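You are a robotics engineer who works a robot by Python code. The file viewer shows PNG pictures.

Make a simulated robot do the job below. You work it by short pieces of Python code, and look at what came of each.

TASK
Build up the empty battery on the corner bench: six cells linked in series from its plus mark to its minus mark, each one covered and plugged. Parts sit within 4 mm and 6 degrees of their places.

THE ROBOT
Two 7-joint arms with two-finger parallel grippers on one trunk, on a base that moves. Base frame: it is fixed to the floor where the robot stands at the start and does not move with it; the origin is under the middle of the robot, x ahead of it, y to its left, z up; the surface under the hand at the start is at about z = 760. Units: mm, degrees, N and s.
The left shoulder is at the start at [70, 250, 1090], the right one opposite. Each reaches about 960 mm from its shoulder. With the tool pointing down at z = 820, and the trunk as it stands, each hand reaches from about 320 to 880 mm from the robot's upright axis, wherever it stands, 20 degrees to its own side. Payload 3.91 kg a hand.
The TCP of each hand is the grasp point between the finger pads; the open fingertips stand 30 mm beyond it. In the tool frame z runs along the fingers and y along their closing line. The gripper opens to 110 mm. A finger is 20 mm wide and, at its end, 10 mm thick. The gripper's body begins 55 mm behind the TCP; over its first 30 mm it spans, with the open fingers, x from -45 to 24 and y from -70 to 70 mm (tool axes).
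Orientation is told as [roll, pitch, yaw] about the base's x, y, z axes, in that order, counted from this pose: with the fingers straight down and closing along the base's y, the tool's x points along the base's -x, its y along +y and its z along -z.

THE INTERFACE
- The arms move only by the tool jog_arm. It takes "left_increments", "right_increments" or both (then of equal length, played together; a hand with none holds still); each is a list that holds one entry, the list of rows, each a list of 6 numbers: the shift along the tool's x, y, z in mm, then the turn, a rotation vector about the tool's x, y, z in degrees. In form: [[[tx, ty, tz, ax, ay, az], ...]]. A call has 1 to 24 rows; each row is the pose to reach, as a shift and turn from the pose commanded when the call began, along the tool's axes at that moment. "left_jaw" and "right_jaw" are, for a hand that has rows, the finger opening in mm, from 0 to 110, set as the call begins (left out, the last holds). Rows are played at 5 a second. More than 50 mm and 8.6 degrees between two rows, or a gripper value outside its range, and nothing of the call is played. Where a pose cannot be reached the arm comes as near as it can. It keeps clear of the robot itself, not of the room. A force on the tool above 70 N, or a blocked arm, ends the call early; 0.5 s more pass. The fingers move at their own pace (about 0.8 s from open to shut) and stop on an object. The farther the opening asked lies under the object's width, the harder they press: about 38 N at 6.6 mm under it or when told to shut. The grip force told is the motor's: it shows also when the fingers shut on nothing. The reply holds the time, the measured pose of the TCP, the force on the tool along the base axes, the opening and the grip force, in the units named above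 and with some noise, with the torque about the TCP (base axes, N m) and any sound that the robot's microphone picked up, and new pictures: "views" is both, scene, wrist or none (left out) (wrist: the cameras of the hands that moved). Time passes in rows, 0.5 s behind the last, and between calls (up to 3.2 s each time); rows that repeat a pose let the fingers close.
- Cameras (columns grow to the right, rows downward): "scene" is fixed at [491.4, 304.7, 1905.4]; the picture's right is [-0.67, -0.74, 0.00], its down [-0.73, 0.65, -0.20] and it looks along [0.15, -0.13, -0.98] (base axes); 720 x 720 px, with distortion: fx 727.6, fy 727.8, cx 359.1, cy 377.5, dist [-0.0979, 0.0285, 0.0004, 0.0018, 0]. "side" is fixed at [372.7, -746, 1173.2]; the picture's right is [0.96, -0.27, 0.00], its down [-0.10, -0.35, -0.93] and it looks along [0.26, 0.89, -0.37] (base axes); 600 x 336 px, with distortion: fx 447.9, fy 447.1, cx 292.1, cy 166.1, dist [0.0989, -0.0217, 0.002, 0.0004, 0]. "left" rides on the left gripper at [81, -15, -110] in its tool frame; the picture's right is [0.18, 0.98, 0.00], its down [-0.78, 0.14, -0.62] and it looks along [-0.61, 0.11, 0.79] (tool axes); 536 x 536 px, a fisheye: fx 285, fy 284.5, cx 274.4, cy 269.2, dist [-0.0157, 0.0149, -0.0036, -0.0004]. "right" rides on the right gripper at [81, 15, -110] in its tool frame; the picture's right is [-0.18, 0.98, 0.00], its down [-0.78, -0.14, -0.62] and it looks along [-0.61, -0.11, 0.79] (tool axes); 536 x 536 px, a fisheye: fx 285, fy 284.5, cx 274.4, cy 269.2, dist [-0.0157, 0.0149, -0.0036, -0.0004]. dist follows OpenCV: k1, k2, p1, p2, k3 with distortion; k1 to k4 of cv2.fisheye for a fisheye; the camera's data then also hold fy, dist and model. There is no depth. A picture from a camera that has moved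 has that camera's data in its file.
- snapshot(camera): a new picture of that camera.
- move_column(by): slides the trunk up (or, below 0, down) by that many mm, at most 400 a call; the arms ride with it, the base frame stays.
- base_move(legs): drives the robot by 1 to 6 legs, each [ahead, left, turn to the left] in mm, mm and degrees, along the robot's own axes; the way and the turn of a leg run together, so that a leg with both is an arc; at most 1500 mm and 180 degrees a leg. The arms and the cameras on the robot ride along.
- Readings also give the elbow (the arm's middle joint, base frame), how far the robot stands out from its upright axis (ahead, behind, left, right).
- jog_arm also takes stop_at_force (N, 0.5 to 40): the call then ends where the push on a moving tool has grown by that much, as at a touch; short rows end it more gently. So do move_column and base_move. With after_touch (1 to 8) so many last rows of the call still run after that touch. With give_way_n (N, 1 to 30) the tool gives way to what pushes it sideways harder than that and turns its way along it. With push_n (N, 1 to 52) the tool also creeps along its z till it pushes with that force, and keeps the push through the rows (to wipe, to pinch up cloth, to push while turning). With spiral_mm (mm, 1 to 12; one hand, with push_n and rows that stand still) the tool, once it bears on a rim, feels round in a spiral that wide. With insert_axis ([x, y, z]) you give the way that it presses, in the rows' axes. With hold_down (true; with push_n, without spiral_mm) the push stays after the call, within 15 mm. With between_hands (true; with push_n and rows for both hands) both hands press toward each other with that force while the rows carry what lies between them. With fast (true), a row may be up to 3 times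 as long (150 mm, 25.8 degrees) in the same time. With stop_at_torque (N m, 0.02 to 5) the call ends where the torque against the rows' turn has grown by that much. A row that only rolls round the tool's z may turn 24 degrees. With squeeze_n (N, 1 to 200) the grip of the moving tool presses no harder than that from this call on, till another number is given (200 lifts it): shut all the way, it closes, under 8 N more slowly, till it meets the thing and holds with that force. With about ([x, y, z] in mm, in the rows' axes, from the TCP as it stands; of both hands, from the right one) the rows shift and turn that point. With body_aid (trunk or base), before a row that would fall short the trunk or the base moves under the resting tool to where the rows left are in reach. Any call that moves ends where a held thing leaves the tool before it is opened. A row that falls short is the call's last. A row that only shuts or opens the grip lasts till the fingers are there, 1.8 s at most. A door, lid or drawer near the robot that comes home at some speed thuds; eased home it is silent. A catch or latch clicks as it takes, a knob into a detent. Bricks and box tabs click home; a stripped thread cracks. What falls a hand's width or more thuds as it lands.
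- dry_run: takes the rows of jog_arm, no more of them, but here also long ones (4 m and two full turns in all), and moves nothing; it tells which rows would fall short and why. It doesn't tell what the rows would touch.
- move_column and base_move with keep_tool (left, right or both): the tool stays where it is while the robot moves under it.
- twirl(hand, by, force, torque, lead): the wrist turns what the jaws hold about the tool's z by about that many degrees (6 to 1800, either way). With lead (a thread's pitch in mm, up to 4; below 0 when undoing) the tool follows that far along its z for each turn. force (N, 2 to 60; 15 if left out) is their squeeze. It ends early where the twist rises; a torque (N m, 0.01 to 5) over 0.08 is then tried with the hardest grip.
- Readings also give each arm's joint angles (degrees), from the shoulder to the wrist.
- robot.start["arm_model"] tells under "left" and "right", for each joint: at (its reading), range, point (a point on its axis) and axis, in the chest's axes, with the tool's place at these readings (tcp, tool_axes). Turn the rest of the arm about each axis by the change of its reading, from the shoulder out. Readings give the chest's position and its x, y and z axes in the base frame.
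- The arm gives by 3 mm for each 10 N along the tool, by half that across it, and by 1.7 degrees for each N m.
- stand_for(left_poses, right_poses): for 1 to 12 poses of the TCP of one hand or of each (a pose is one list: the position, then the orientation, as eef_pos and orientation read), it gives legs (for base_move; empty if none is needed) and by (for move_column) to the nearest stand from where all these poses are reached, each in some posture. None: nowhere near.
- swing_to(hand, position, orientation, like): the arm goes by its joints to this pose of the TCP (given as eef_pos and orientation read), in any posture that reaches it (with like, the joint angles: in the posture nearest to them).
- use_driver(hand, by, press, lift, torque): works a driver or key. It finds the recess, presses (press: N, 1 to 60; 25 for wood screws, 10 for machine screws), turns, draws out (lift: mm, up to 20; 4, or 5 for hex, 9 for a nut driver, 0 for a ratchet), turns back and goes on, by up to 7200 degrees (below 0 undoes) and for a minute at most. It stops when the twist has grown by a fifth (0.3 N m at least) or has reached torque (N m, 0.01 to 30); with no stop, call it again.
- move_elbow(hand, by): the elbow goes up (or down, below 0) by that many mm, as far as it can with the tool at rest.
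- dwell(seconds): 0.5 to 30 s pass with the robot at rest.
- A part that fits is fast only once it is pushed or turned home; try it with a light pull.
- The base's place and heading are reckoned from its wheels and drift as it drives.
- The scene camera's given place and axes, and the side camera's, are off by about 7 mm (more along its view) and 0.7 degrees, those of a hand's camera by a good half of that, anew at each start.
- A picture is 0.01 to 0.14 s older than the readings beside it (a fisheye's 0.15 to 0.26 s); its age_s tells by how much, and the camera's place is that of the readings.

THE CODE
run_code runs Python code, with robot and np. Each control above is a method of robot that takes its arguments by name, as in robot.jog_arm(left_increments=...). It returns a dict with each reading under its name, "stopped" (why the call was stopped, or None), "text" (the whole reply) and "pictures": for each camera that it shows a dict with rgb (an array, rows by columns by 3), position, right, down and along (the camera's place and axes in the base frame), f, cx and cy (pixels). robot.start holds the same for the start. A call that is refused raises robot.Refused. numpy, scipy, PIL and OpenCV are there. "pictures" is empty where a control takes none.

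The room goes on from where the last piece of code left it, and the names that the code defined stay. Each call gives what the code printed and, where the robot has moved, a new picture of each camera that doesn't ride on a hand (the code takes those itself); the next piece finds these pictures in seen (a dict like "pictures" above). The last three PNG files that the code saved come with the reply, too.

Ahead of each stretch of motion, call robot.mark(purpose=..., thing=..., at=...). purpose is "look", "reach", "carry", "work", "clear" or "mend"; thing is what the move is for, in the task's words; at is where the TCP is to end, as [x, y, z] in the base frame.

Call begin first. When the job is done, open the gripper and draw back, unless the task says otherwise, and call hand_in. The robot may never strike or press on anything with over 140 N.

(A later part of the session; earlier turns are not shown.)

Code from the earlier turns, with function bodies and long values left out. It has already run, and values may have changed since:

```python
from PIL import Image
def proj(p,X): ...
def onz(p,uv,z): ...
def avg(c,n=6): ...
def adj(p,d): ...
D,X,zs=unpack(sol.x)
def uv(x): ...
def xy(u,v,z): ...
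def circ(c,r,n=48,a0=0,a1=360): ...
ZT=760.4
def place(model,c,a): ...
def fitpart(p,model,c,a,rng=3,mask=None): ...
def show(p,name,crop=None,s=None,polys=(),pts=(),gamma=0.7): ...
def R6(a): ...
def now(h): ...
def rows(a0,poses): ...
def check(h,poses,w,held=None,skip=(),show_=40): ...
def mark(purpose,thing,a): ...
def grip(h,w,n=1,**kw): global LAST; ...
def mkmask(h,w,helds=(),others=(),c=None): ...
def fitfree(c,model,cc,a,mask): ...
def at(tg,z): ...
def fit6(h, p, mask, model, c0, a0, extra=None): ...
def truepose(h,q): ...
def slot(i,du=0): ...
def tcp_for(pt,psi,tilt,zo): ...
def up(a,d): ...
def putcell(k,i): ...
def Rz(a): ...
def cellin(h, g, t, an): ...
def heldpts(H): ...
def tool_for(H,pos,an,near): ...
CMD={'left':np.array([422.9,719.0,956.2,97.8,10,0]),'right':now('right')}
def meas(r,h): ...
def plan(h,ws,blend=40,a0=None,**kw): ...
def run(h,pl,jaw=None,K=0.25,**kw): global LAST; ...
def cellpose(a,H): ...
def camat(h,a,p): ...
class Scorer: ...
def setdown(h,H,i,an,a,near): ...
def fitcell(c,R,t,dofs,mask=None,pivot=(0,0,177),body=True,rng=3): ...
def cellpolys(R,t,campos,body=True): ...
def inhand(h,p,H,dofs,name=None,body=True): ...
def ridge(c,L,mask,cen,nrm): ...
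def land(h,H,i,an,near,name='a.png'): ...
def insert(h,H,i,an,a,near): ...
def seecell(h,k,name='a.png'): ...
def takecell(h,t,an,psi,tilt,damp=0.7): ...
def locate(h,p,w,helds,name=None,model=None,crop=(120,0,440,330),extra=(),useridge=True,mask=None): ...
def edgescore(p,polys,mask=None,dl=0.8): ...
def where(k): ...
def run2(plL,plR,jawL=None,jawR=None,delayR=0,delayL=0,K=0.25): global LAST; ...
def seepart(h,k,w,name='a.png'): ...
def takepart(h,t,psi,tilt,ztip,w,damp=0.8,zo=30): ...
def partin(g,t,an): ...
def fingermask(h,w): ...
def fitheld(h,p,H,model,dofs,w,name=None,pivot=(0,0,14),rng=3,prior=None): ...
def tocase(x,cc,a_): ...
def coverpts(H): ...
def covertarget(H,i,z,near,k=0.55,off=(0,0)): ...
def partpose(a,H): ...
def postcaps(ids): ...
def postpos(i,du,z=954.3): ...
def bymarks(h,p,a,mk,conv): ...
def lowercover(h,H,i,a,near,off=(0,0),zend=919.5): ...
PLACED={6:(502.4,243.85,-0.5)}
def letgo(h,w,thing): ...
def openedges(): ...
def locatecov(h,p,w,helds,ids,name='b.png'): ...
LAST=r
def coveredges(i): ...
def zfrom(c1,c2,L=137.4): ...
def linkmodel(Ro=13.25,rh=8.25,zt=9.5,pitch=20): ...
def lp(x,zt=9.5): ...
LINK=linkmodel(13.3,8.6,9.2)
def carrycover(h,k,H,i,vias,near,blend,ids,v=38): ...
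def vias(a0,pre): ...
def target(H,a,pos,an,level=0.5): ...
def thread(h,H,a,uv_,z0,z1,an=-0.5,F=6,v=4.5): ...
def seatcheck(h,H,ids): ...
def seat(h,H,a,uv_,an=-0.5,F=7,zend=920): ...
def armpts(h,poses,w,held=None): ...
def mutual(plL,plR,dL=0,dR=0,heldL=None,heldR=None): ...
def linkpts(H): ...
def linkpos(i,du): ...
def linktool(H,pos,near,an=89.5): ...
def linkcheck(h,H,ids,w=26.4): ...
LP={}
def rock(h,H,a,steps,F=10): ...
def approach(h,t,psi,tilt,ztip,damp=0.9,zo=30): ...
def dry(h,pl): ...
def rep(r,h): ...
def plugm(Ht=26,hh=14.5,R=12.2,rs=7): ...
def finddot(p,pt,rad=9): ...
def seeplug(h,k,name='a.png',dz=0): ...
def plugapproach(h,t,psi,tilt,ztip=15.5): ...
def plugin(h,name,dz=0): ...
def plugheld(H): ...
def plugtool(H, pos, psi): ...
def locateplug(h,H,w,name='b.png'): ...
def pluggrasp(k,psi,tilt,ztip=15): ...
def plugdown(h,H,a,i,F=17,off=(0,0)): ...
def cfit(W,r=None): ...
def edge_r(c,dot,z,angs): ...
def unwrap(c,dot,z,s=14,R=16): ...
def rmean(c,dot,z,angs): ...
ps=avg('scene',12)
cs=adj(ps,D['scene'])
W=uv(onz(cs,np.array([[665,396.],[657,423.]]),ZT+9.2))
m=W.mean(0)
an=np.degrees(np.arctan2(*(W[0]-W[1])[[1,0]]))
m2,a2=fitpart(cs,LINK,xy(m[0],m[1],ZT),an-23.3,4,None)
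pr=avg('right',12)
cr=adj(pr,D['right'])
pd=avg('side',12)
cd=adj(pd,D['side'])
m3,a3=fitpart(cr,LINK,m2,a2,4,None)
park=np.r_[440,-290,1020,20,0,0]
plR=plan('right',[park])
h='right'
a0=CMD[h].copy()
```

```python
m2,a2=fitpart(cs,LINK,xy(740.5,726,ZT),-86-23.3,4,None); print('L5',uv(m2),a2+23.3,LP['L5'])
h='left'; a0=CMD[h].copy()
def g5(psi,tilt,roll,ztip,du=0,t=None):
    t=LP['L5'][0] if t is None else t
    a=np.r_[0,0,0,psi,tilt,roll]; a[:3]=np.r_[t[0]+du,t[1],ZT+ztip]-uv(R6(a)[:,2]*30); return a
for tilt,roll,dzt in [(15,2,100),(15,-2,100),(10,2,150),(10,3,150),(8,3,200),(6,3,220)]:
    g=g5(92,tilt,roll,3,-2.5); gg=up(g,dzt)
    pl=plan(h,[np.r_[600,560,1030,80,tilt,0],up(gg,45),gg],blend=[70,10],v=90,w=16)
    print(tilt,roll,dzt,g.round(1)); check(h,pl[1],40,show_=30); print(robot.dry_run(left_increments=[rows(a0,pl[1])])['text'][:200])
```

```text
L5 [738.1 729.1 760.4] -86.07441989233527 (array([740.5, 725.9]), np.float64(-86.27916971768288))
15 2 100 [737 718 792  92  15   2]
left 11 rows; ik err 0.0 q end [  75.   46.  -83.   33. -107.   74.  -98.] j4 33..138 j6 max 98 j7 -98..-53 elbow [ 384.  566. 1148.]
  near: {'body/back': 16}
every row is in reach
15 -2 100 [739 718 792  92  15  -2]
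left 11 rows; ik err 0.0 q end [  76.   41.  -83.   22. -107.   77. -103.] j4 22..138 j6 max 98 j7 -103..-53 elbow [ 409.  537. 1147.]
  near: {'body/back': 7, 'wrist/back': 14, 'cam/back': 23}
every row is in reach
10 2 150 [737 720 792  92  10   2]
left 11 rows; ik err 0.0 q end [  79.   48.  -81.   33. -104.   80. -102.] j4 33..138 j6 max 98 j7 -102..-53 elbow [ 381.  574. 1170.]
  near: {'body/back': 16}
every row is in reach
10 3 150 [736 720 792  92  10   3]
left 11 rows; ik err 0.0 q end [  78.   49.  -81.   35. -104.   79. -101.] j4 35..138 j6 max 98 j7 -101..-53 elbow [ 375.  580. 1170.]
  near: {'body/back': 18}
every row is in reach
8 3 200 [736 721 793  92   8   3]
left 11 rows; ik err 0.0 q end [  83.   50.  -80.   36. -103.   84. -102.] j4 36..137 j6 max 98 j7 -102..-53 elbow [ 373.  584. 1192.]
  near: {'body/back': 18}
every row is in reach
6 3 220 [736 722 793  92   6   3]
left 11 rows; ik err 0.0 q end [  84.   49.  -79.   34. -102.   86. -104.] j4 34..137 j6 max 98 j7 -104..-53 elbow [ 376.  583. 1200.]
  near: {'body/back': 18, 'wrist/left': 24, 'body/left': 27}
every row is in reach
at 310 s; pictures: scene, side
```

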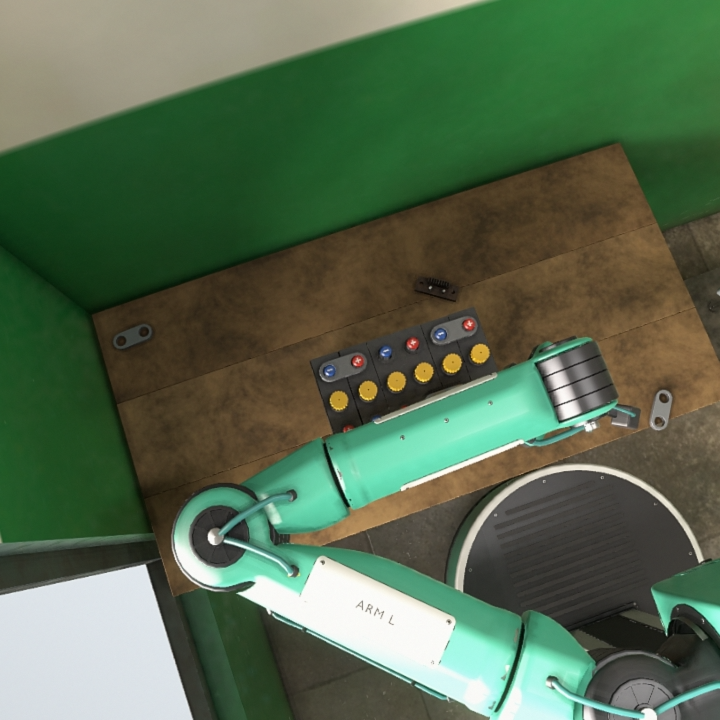

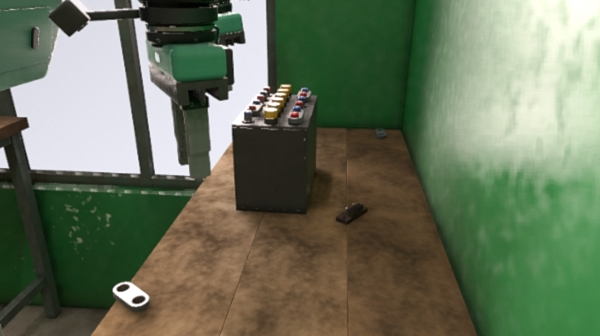

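```python
LP['L5']=(np.array([739.5,727.5]),-86.2); LP['L1']=(np.array([351.8,-51.]),145.8)
a0=CMD['left'].copy(); wL=up(g5(93,8,1,3,-8),205); print(wL)
plL=plan('left',[np.r_[560,480,1040,72,7,0],wL],blend=[120]); check('left',plL[1],40,show_=40); dry('left',plL)
gR=tcp_for([*LP['L1'][0],ZT+3],-34.2,-9,30); preR=up(gR,42)
plR=plan('right',[np.r_[gR[0]+10,gR[1]-5,900,-26,-8,0],preR],blend=[45]); check('right',np.r_[plR[1],[gR]],40,show_=40); dry('right',plR)
mutual(plL,plR); print(len(plL[1]),len(plR[1]))
```

```text
[731. 723. 998.  93.   8.   1.]
left 17 rows; ik err 0.0 q end [  84.   49.  -81.   34. -103.   86. -102.] j4 34..138 j6 max 98 j7 -102..-52 elbow [ 377.  581. 1196.]
  near: {'body/back': 20, 'body/left': 28, 'wrist/left': 29, 'wrist/back': 32, 'cam/back': 37, 'fing/Ap': 39, 'fing/pl5': 39}
dry: every row is in reach
right 14 rows; ik err 0.0 q end [  63.   37. -104.  124. -119.   73.  -54.] j4 124..131 j6 max 88 j7 -133..-52 elbow [ 387. -431. 1064.]
  near: {'fing/table': 1}
dry: every row is in reach
between arms [208, 205, 207, 223, 247, 279, 317, 358, 402, 444, 488, 534, 571, 558, 540, 523, 516, 515]
17 13
at 310 s; pictures: scene, side
```

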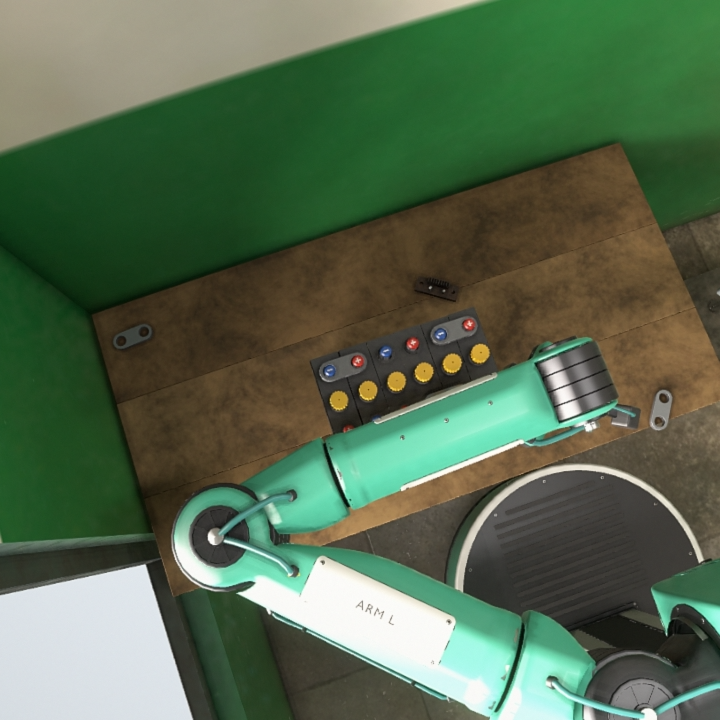

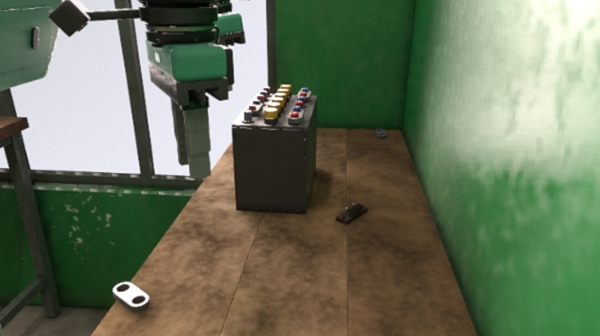

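```python
wL=up(g5(93,8,1,3,-12),205); plL=plan('left',[np.r_[560,480,1040,72,7,0],wL],blend=[120],ramp=3)
mark('mend','link',gR)
r=run2(plL,plR,40,40)
```

```text
left t 314.1 | at [728.5, 722.5, 997.1, 92.6, 7.7, 1.2] | F [-0.3  0.5  0. ] open 40.0 grip 0.0 elbow [ 363.  593. 1195.] q [84, 51, -81, 39, -103, 87, -100]
    miss [2.1, -1.5, -1.1, -0.4, -0.3, 0.2]
right t 314.1 | at [354.7, -54.3, 834.8, -34.8, -9.0, 0.1] | F [ 0.7 -0.4 -0.9] open 39.5 grip 0.0 elbow [ 390. -438. 1083.] q [66, 38, -102, 129, -115, 77, -52]
    miss [-1.2, -0.4, -1.4, -0.5, -0.0, 0.2]
at 314 s; pictures: scene, side
```

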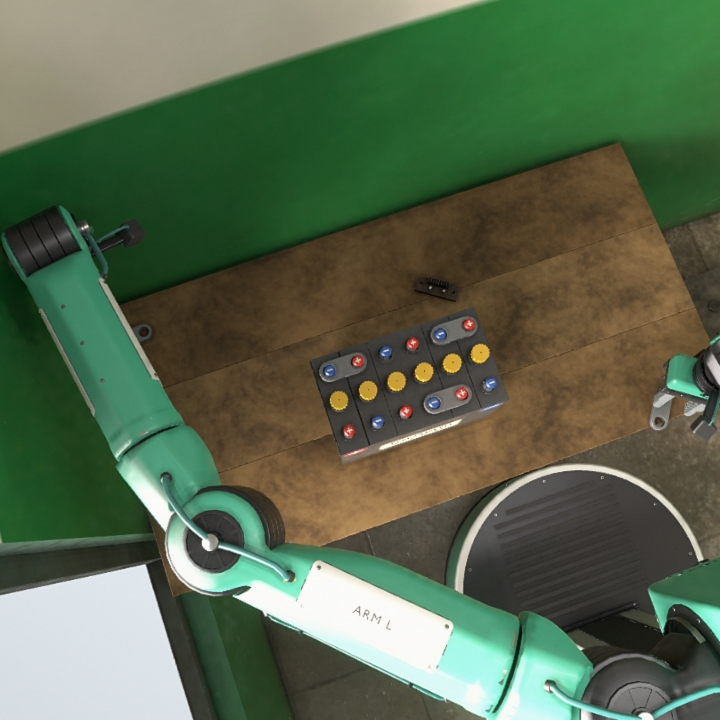

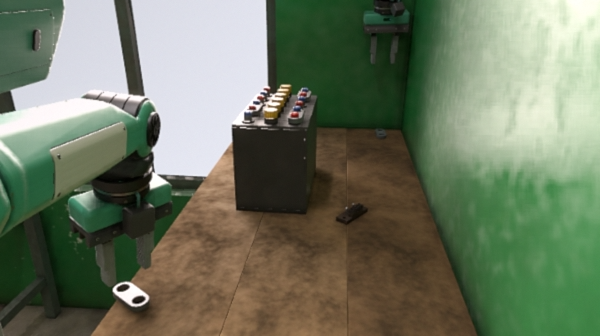

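```python
def seelink(h,m,an,w,name='a.png'):
    p=avg(h,12); a=now(h); c=camat(h,a,p); mask=mkmask(h,w)
    m2,a2=fitpart(c,LINK,xy(m[0],m[1],ZT),an-23.3,4,mask); m3,a3=fitfree(c,LINK,m2,a2,mask)
    print('at',uv(m2).round(2).tolist(),'ang %.2f'%(a2+23.3),'free',uv(m3).round(2).tolist(),'ang %.2f'%(a3+23.3),'now',a.round(1).tolist(),'now-cmd',(a-CMD[h]).round(1).tolist())
    show(c,name,polys=place(LINK,m3,a3),gamma=0.6); return uv(m3),a3+23.3
t,an=seelink('right',*LP['L1'],40)
t5,an5=seelink('left',*LP['L5'],40,'c.png')
Image.fromarray(avg('left',8)['rgb']).resize((1072,1072),Image.BICUBIC).save('b.png')
```

```text
at [350.13, -49.83, 760.4] ang 145.71 free [349.97, -49.66, 761.08] ang 145.67 now [354.7, -54.3, 834.8, -34.8, -9.0, 0.1] now-cmd [-0.6, -0.5, 0.2, -0.4, 0.0, 0.1]
a.png crop (231, 152, 310, 273) s 10
at [739.86, 725.43, 760.4] ang -86.44 free [739.87, 725.31, 760.87] ang -86.47 now [728.5, 722.5, 997.1, 92.6, 7.7, 1.2] now-cmd [1.0, -0.1, -0.6, -0.3, -0.2, 0.2]
c.png crop (244, 83, 302, 166) s 10
at 314 s; pictures: a.png, c.png, b.png
```

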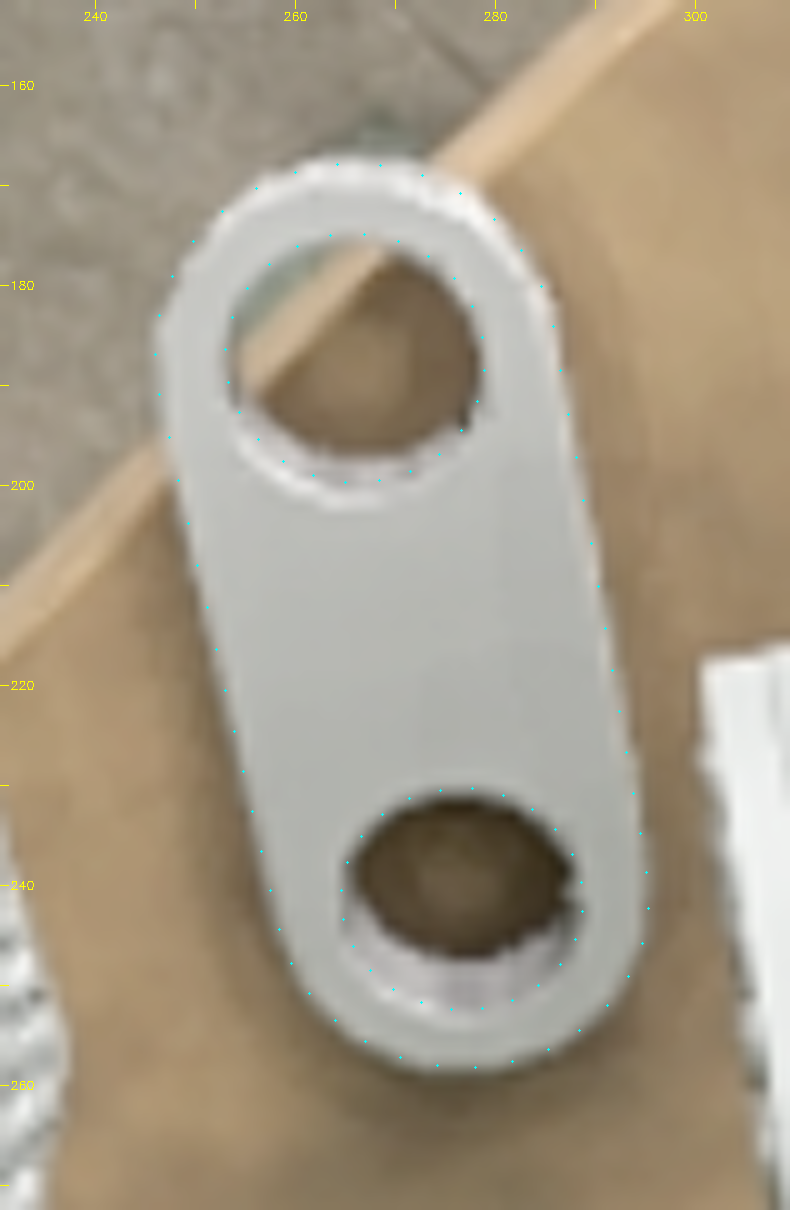

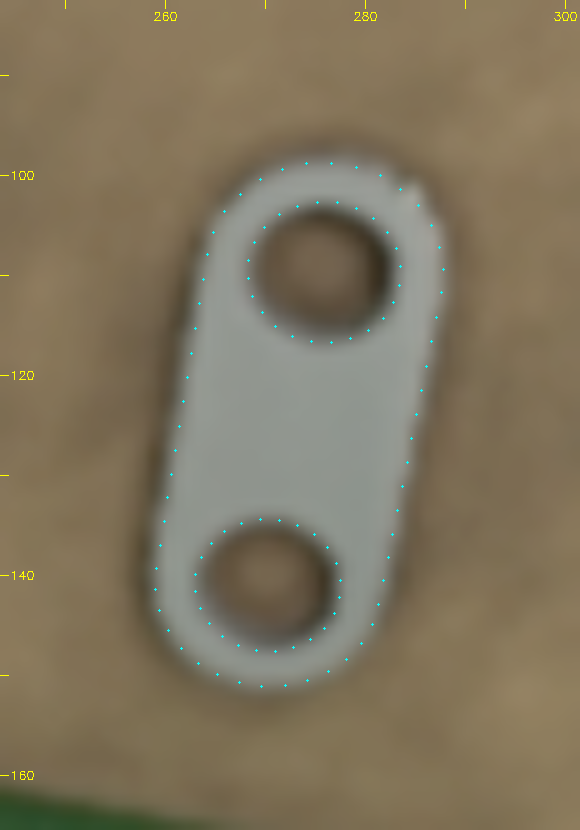

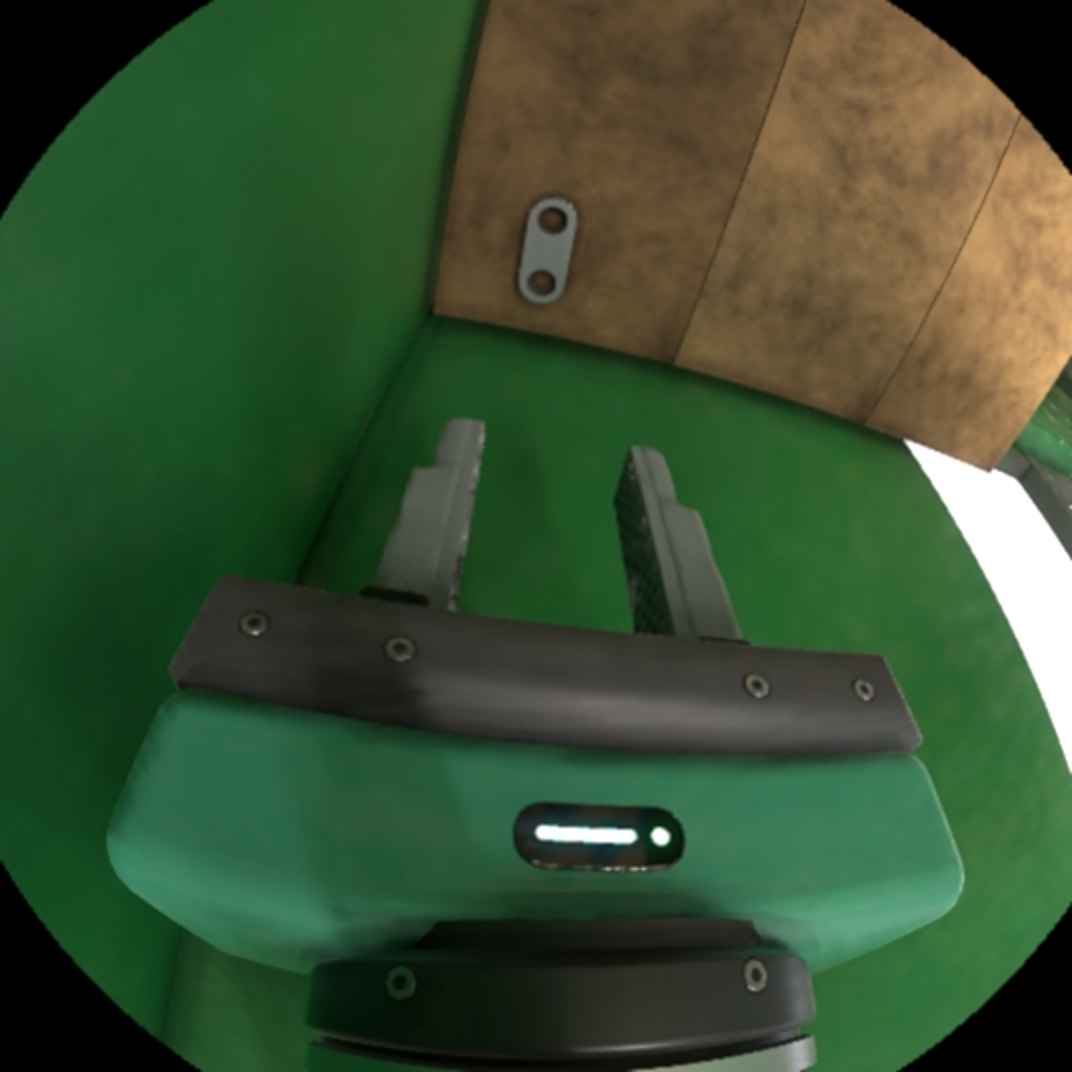

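```python
h='right'; g,pl=approach(h,t,-34.3,-9,8.0); a0,P_=pl; P_=P_[:-1]
P_=np.r_[P_,[up(P_[-1],-d) for d in (1.8,3.4,4.8,6.0,7.2,8.4)]]; print(P_[:,:3].round(1).tolist())
mark('mend','link',up(g,-6))
r=run(h,(a0,P_),40,K=0,stop_at_force=3)
t2,an2=seelink(h,t,an,40)
```

```text
[[355.3, -53.6, 831.7], [355.1, -53.2, 822.9], [354.8, -52.5, 809.6], [354.6, -52.1, 800.8], [354.6, -52.0, 798.1], [354.6, -52.0, 796.3], [354.6, -52.0, 794.7], [354.6, -52.0, 793.3], [354.6, -52.0, 792.1], [354.6, -52.0, 790.9], [354.6, -52.0, 789.7]]
right t 317.6 | at [353.7, -52.8, 792.1, -34.2, -9.0, 0.3] | F [-0.5  0.2 -0.6] open 39.5 grip 0.1 elbow [ 384. -433. 1060.] q [62, 37, -104, 125, -119, 74, -53]
    ["stopped in row 11 (right hand): the force on the tool changed by as much as was asked; the commanded pose now lies on the row's line, as far along as the tool got"]
    miss [-1.3, -0.7, 2.0, -0.4, -0.0, 0.3]
at [350.62, -49.81, 760.4] ang 145.87 free [350.62, -49.82, 760.38] ang 145.87 now [353.7, -52.8, 792.1, -34.2, -9.0, 0.3] now-cmd [-0.9, -0.8, 0.4, -0.3, 0.0, 0.3]
a.png crop (221, 169, 312, 307) s 9
at 318 s; pictures: scene, side, a.png
```

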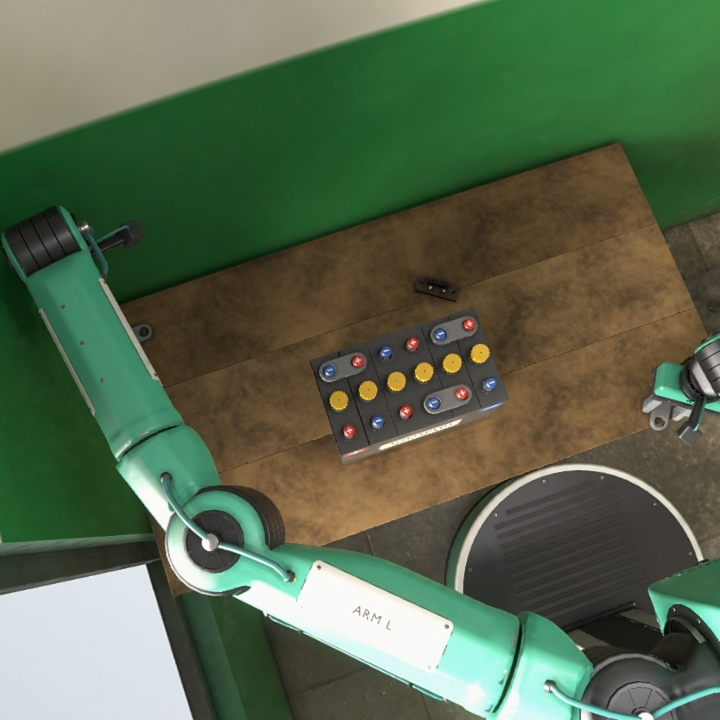

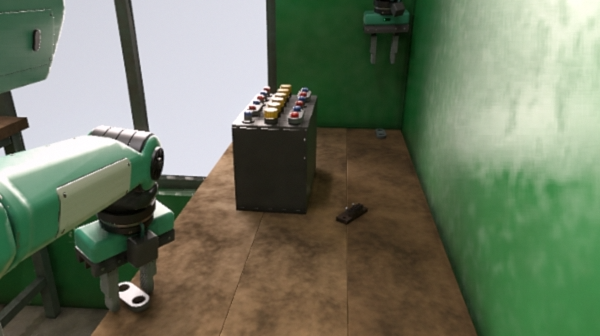

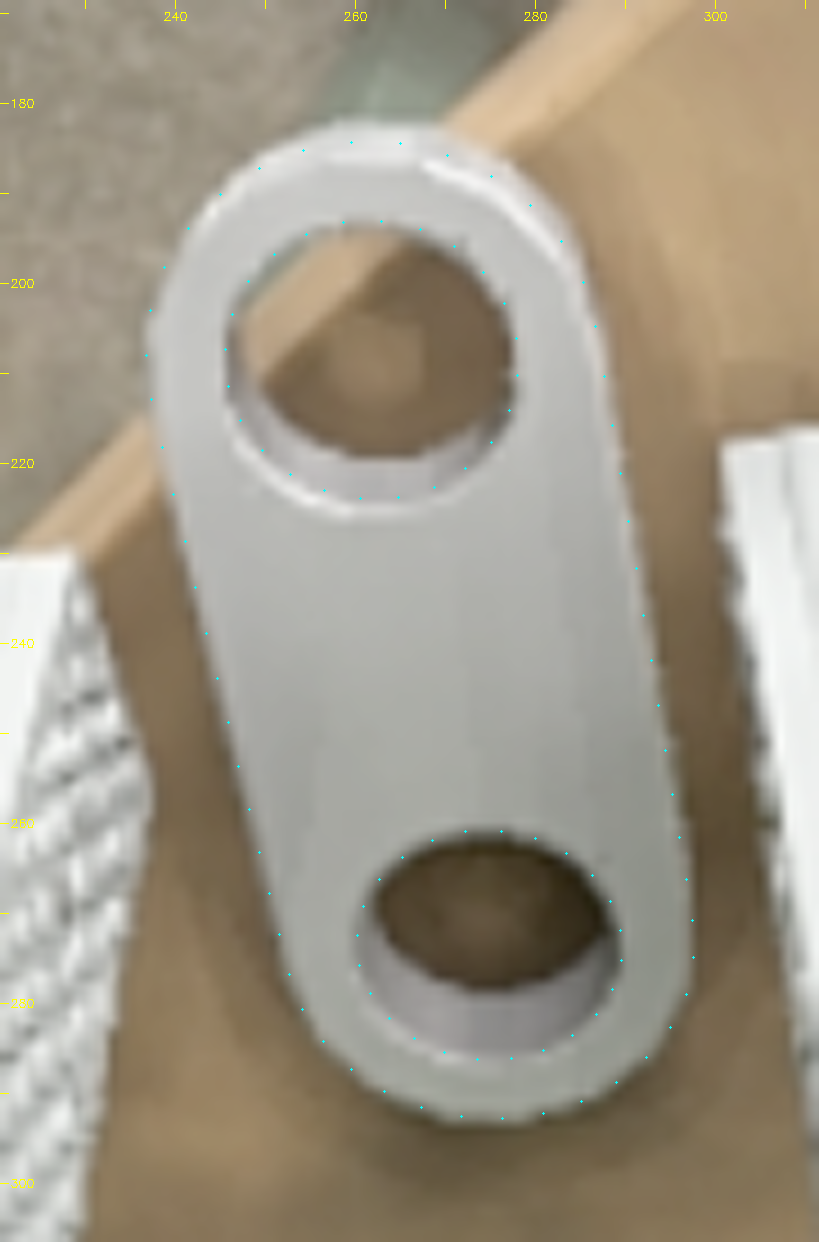

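```python
g0=now(h); HR=partin(g0,t2,an2)
r=grip(h,0)
p=avg(h,10); HR=fitheld(h,p,HR,LINK,[0,1,2,5],26.4,'a.png',pivot=(0,0,5),rng=1.5,prior=[0,0,1.0,0,0,0])
a0=CMD[h].copy(); tg=target(HR,np.r_[a0[:3],-90,-9,0.2],[*linkpos(3,43),962],89.5); print(tg)
pl2=plan(h,[up(a0,40),np.r_[505,20,850,-60,-9,0],np.r_[540,110,1022,-82,-9,0],up(tg,24),tg],blend=[22,70,75,18],ramp=3.5,v=38)
print(len(pl2[1])); check(h,pl2[1],27,held=linkpts(HR)[0],show_=40); dry(h,(pl2[0],np.r_[pl2[1],[up(tg,-28)]][-24:])); print(pl2[1].round(0))
mutual((CMD['left'],CMD['left'][None]),pl2)
```

```text
right t 318.1 | at [353.4, -52.7, 791.9, -34.2, -9.0, 0.4] | F [0.7 0.5 1.6] open 26.5 grip 38.4 elbow [ 384. -433. 1060.] q [62, 37, -104, 125, -119, 74, -53]
    ['right_mean force: [0.25, -0.61, 1.19]']
held {0: -0.45, 1: 0.96, 2: -0.19, 5: -0.25} origin in tool [-1.22, -0.03, 32.08]
a.png crop (220, 170, 310, 308) s 9
[546.  339.5 993.9 -90.3  -9.    0.3]
21
right 21 rows; ik err 0.0 q end [  81.  -20.  -84.   61. -100.   85.  -10.] j4 61..127 j6 max 89 j7 -54..-9 elbow [ 462.  -50. 1164.]
  near: {'held/table': 5, 'fing/table': 5, 'held/Bp': 7, 'held/Ep': 7, 'fing/Bp': 9, 'fing/pl4': 9, 'fing/pl3': 11, 'fing/Ep': 11, 'held/pl3': 19, 'held/pl4': 19, 'held/Cp': 20, 'held/Fp': 20, 'held/lk12': 21, 'held/lk56': 21, 'held/pl2': 23, 'held/pl5': 24, 'held/case': 29, 'fing/case': 30, 'fing/pl5': 30, 'fing/pl6': 30, 'held/pl6': 32, 'held/Ap': 33, 'fing/Cp': 33, 'fing/Ap': 34, 'fing/pl2': 38}
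dry: every row is in reach
[[ 355.  -52.  797.  -34.   -9.    0.]
 [ 355.  -52.  813.  -34.   -9.    0.]
 [ 368.  -45.  833.  -36.   -9.    0.]
 [ 401.  -30.  837.  -42.   -9.    0.]
 [ 434.  -14.  841.  -48.   -9.    0.]
 [ 467.    3.  848.  -54.   -9.    0.]
 [ 494.   22.  865.  -60.   -9.    0.]
 [ 512.   41.  891.  -65.   -9.    0.]
 [ 520.   58.  923.  -69.   -9.    0.]
 [ 527.   75.  956.  -74.   -9.    0.]
 [ 533.   96.  986.  -78.   -9.    0.]
 [ 538.  126. 1008.  -81.   -9.    0.]
 [ 541.  161. 1019.  -84.   -9.    0.]
 [ 542.  198. 1020.  -85.   -9.    0.]
 [ 543.  236. 1020.  -87.   -9.    0.]
 [ 544.  273. 1019.  -88.   -9.    0.]
 [ 545.  309. 1018.  -89.   -9.    0.]
 [ 546.  335. 1014.  -90.   -9.    0.]
 [ 546.  340.  999.  -90.   -9.    0.]
 [ 546.  340.  994.  -90.   -9.    0.]
 [ 546.  340.  994.  -90.   -9.    0.]]
between arms [535, 529, 512, 490, 471, 455, 436, 417, 397, 379, 356, 328, 296, 264, 233, 204, 178, 158, 155, 155, 155, 156]
at 318 s; pictures: scene, side, a.png
```

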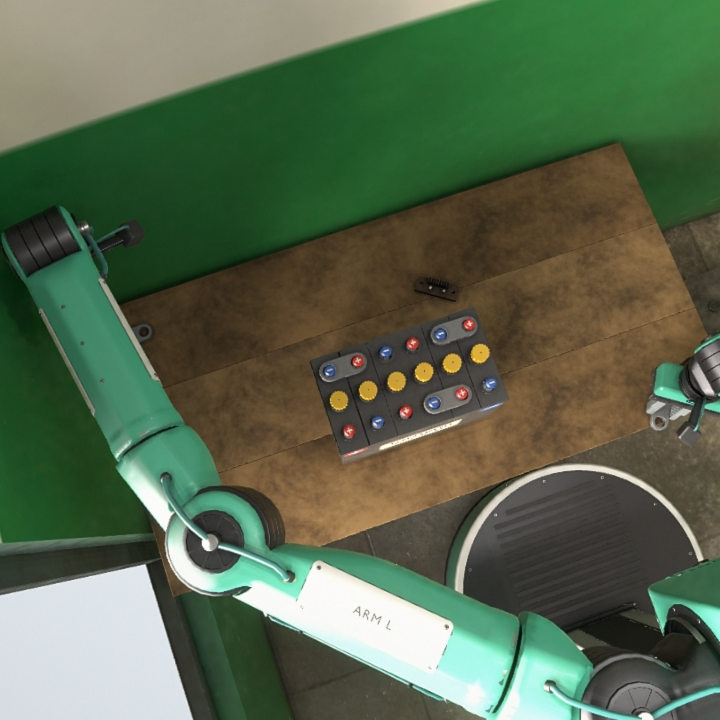

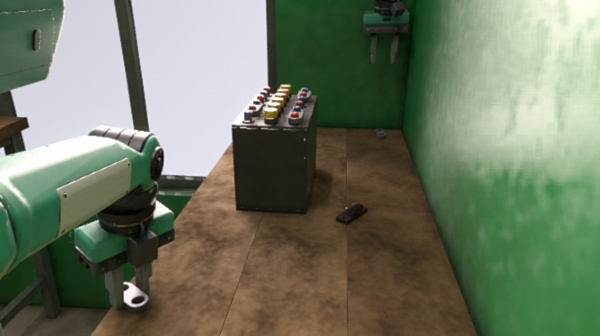

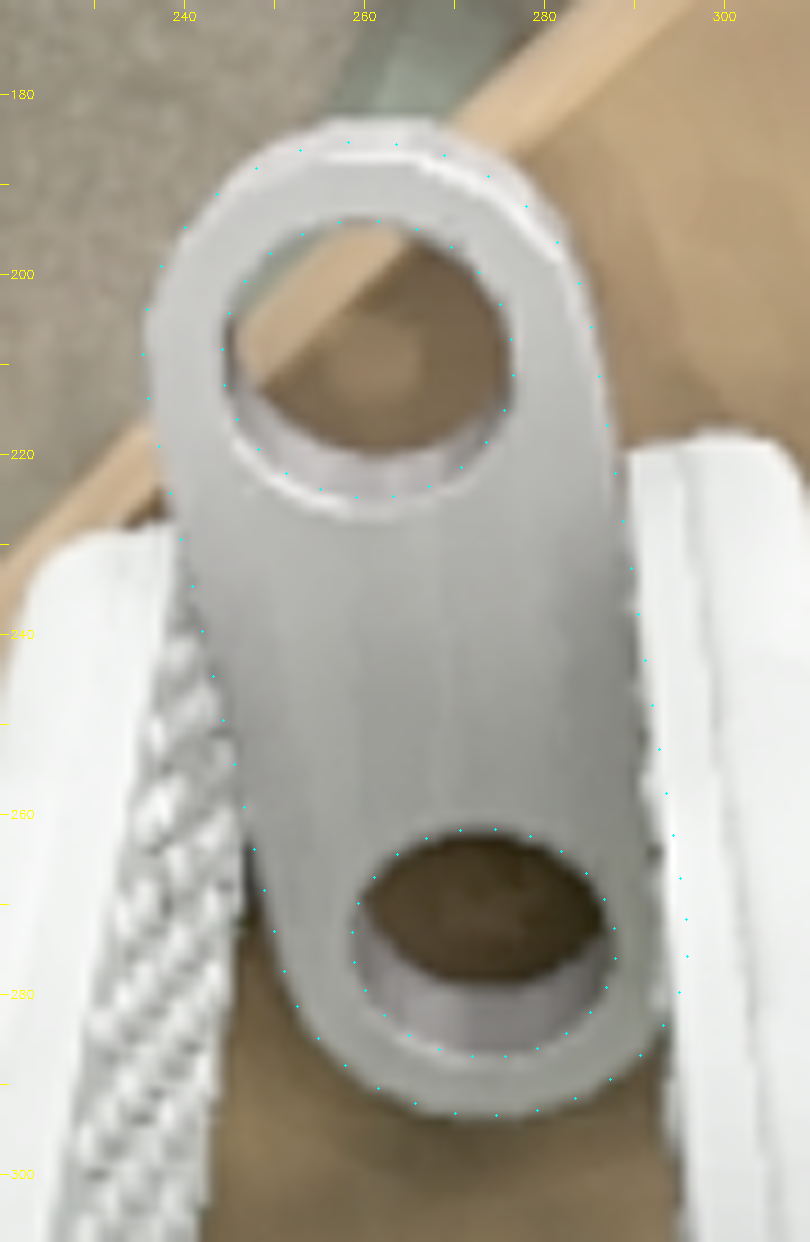

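```python
mark('carry','link',tg)
r=run(h,pl2)
def locateall(h,p,w,helds,name='b.png'):
    c=camat(h,CMD[h],p); mask=mkmask(h,w,helds,[],c); ids=[1,2,3,4,5,6]
    tops=[circ(xy(*PLACED[i][:2],957.8),11.7,37)[:-1] for i in ids]
    return locate(h,p,w,helds,name,model=openedges(),extra=postcaps(ids)+postcaps(ids)+tops+[e for i in PLACED for e in coveredges(i)[:2]],mask=mask,useridge=False,crop=(100,0,440,330))
def linkcheck2(h,H,w=26.4):
    p=avg(h,14); H2=fitheld(h,p,H,LINK,[0,1,2,5],w,'a.png',pivot=(0,0,5),rng=1.5,prior=[0,0,1.5,0,0,0]); a,q=locateall(h,p,w,linkpts(H2)); t=partpose(a,H2)
    return t,a,H2,q
if not r['stopped']: t_,aR,HR,q=linkcheck2(h,HR); print(linkpos(3,43))
```

```text
right t 323.5 | at [545.1, 337.0, 994.0, -90.7, -9.1, 0.3] | F [-0.2  0.  -0.8] open 26.5 grip 37.8 elbow [ 466.  -59. 1166.] q [81, -19, -85, 63, -100, 84, -8]
    miss [-0.5, -2.5, 0.1, -0.3, -0.1, 0.1]
held {0: -0.06, 1: 0.23, 2: -0.06, 5: -0.02} origin in tool [-1.29, -0.27, 32.13]
a.png crop (220, 170, 310, 308) s 9
true [546.36, 340.05, 991.91, -90.55, -8.88, 0.22] vs cmd [0.5, 1.2, -2.0, -0.2, 0.1, -0.1] scores [(-444, [0.7, 2.1, -2.0]), (-444, [0.7, 2.1, -2.0]), (-351, [0.3, 1.6, 2.1])]
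b.png crop (100, 0, 440, 330) s 4
part at [546.0, 343.74, 959.96] ang 89.24 up [-0.09, 0.09]
[545.8 343.3]
at 323 s; pictures: scene, side, a.png, b.png
```

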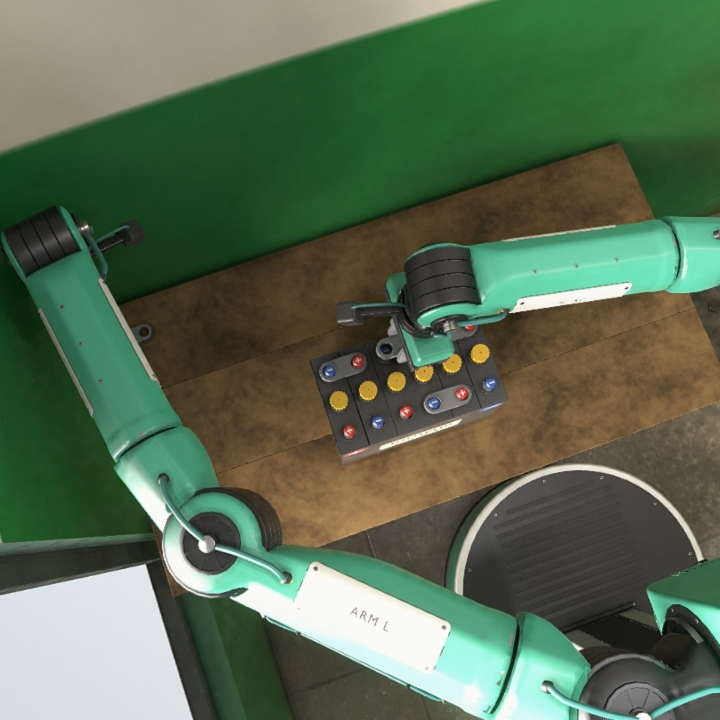

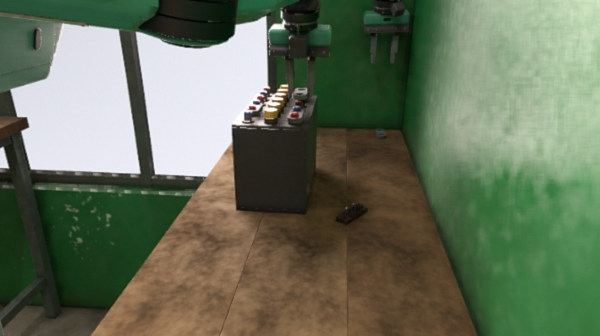

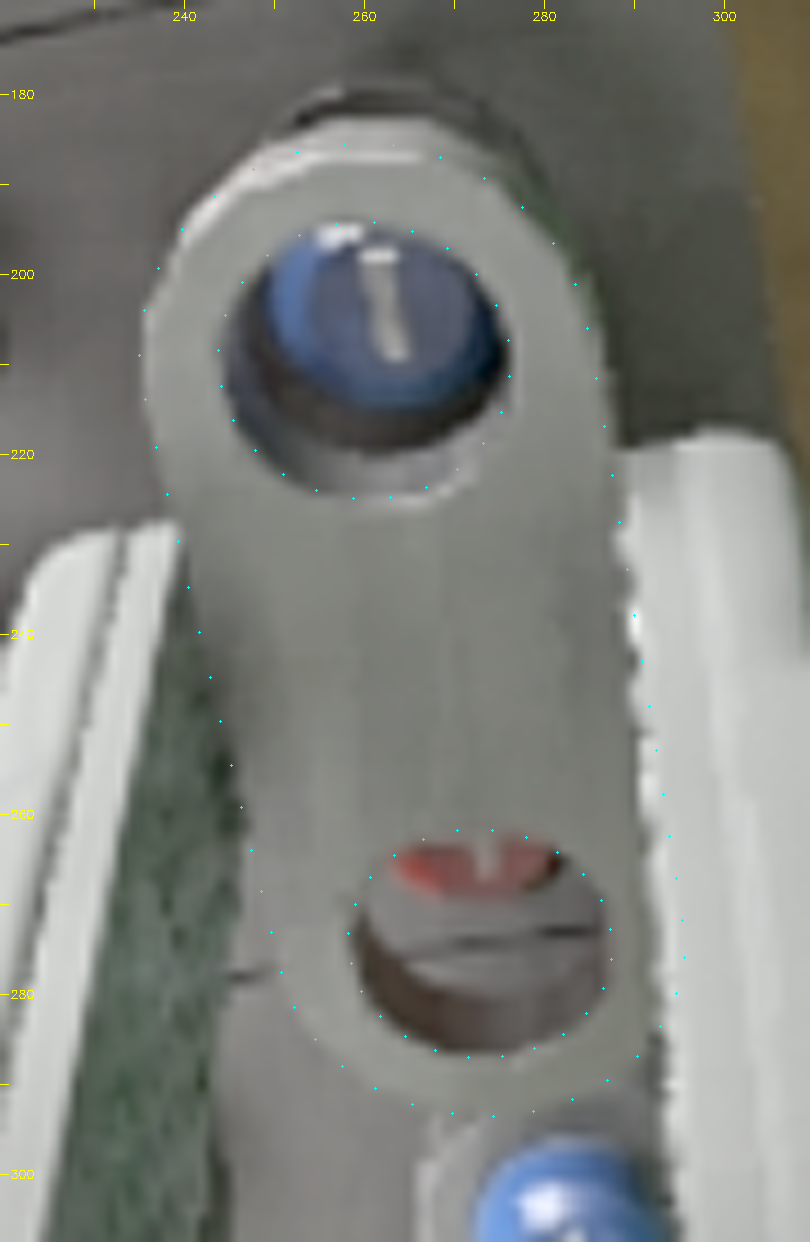

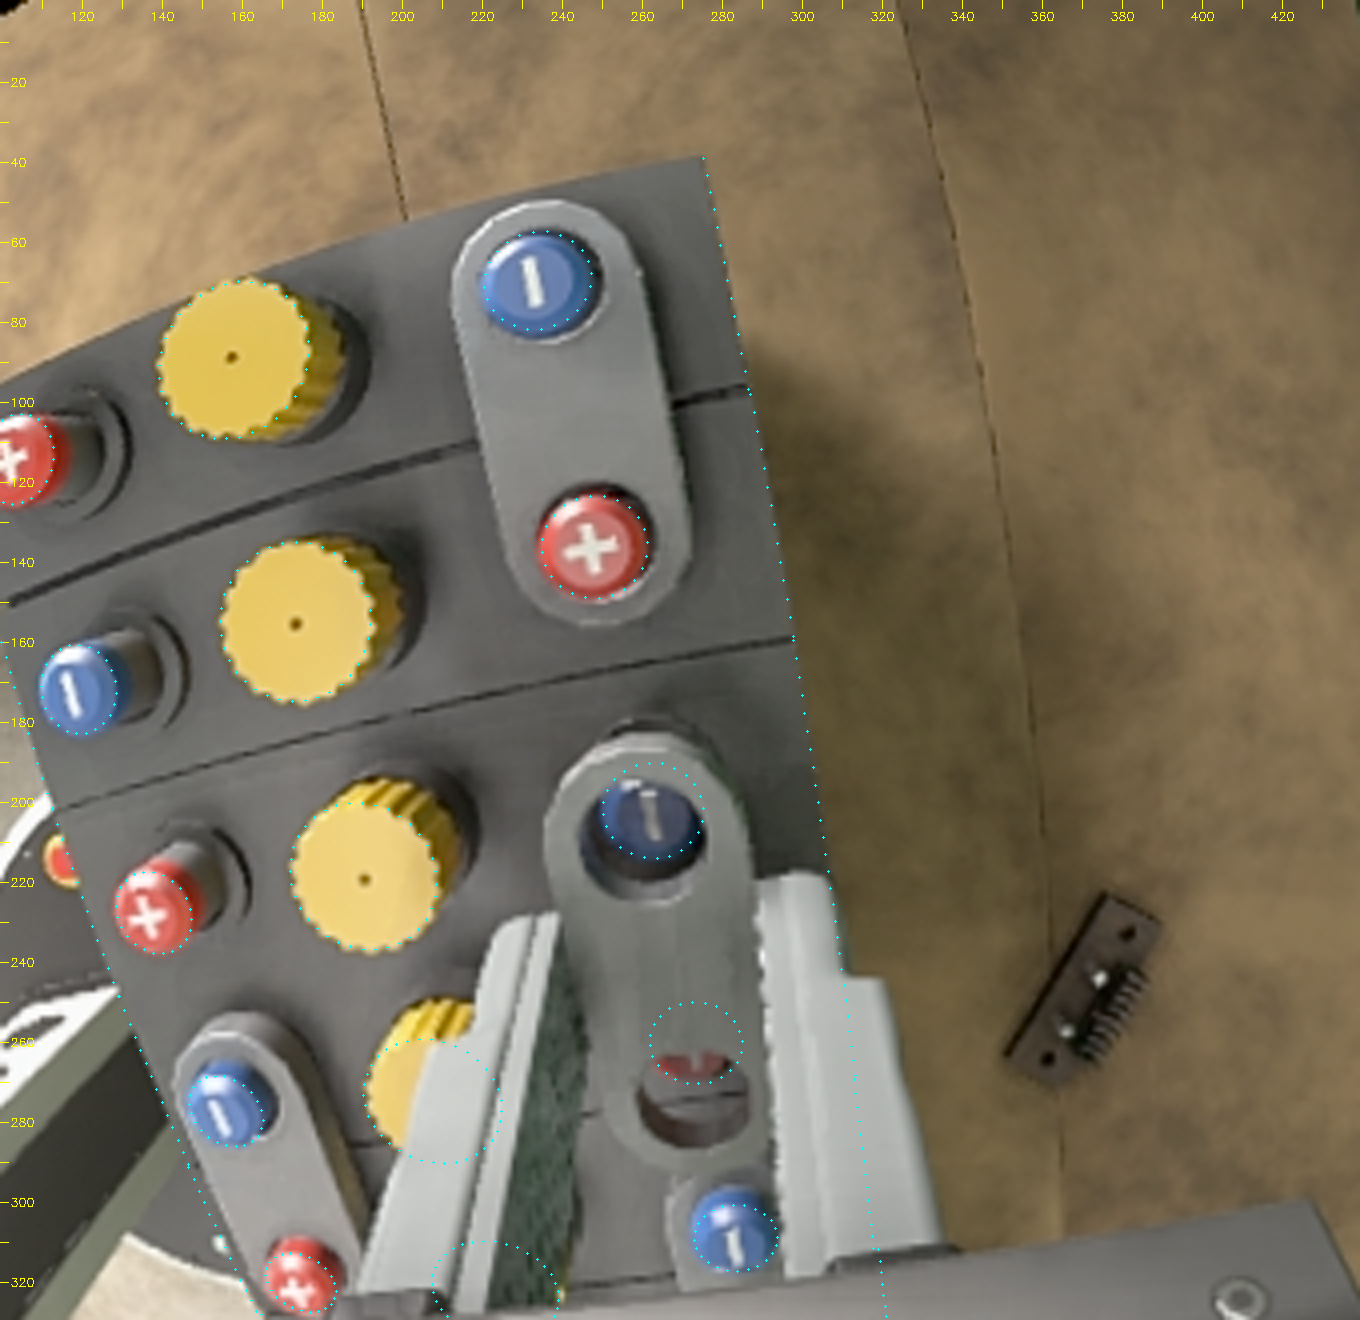

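```python
mark('carry','link',up(aR,-23.6))
r=thread(h,HR,aR,[545.6,343.5],957.5,932.5,an=89.5,F=7)
t_,aR,HR,q=linkcheck2(h,HR)
```

```text
right t 325.7 | at [545.0, 337.2, 971.9, -90.1, -9.0, 0.3] | F [-1.   1.5  0.6] open 26.5 grip 38.5 elbow [ 462.  -58. 1153.] q [80, -19, -86, 63, -100, 83, -9]
    ["stopped in row 9 (right hand): the force on the tool changed by as much as was asked; the commanded pose now lies on the row's line, as far along as the tool got"]
    miss [-1.5, -2.4, 6.8, 0.2, -0.1, 0.2]
held {0: -0.21, 1: -0.07, 2: 0.19, 5: 0.21} origin in tool [-1.46, -0.2, 31.91]
a.png crop (220, 170, 310, 308) s 9
true [545.48, 339.46, 968.62, -90.13, -8.89, 0.27] vs cmd [-0.5, -0.3, -2.6, 0.2, 0.0, 0.0] scores [(-412, [0.2, 0.9, -2.6]), (-412, [0.2, 0.9, -2.6]), (-412, [0.2, 0.9, -2.6])]
b.png crop (100, 0, 440, 330) s 4
part at [545.13, 342.95, 936.87] ang 89.87 up [-0.04, 0.09]
at 326 s; pictures: scene, side, a.png, b.png
```

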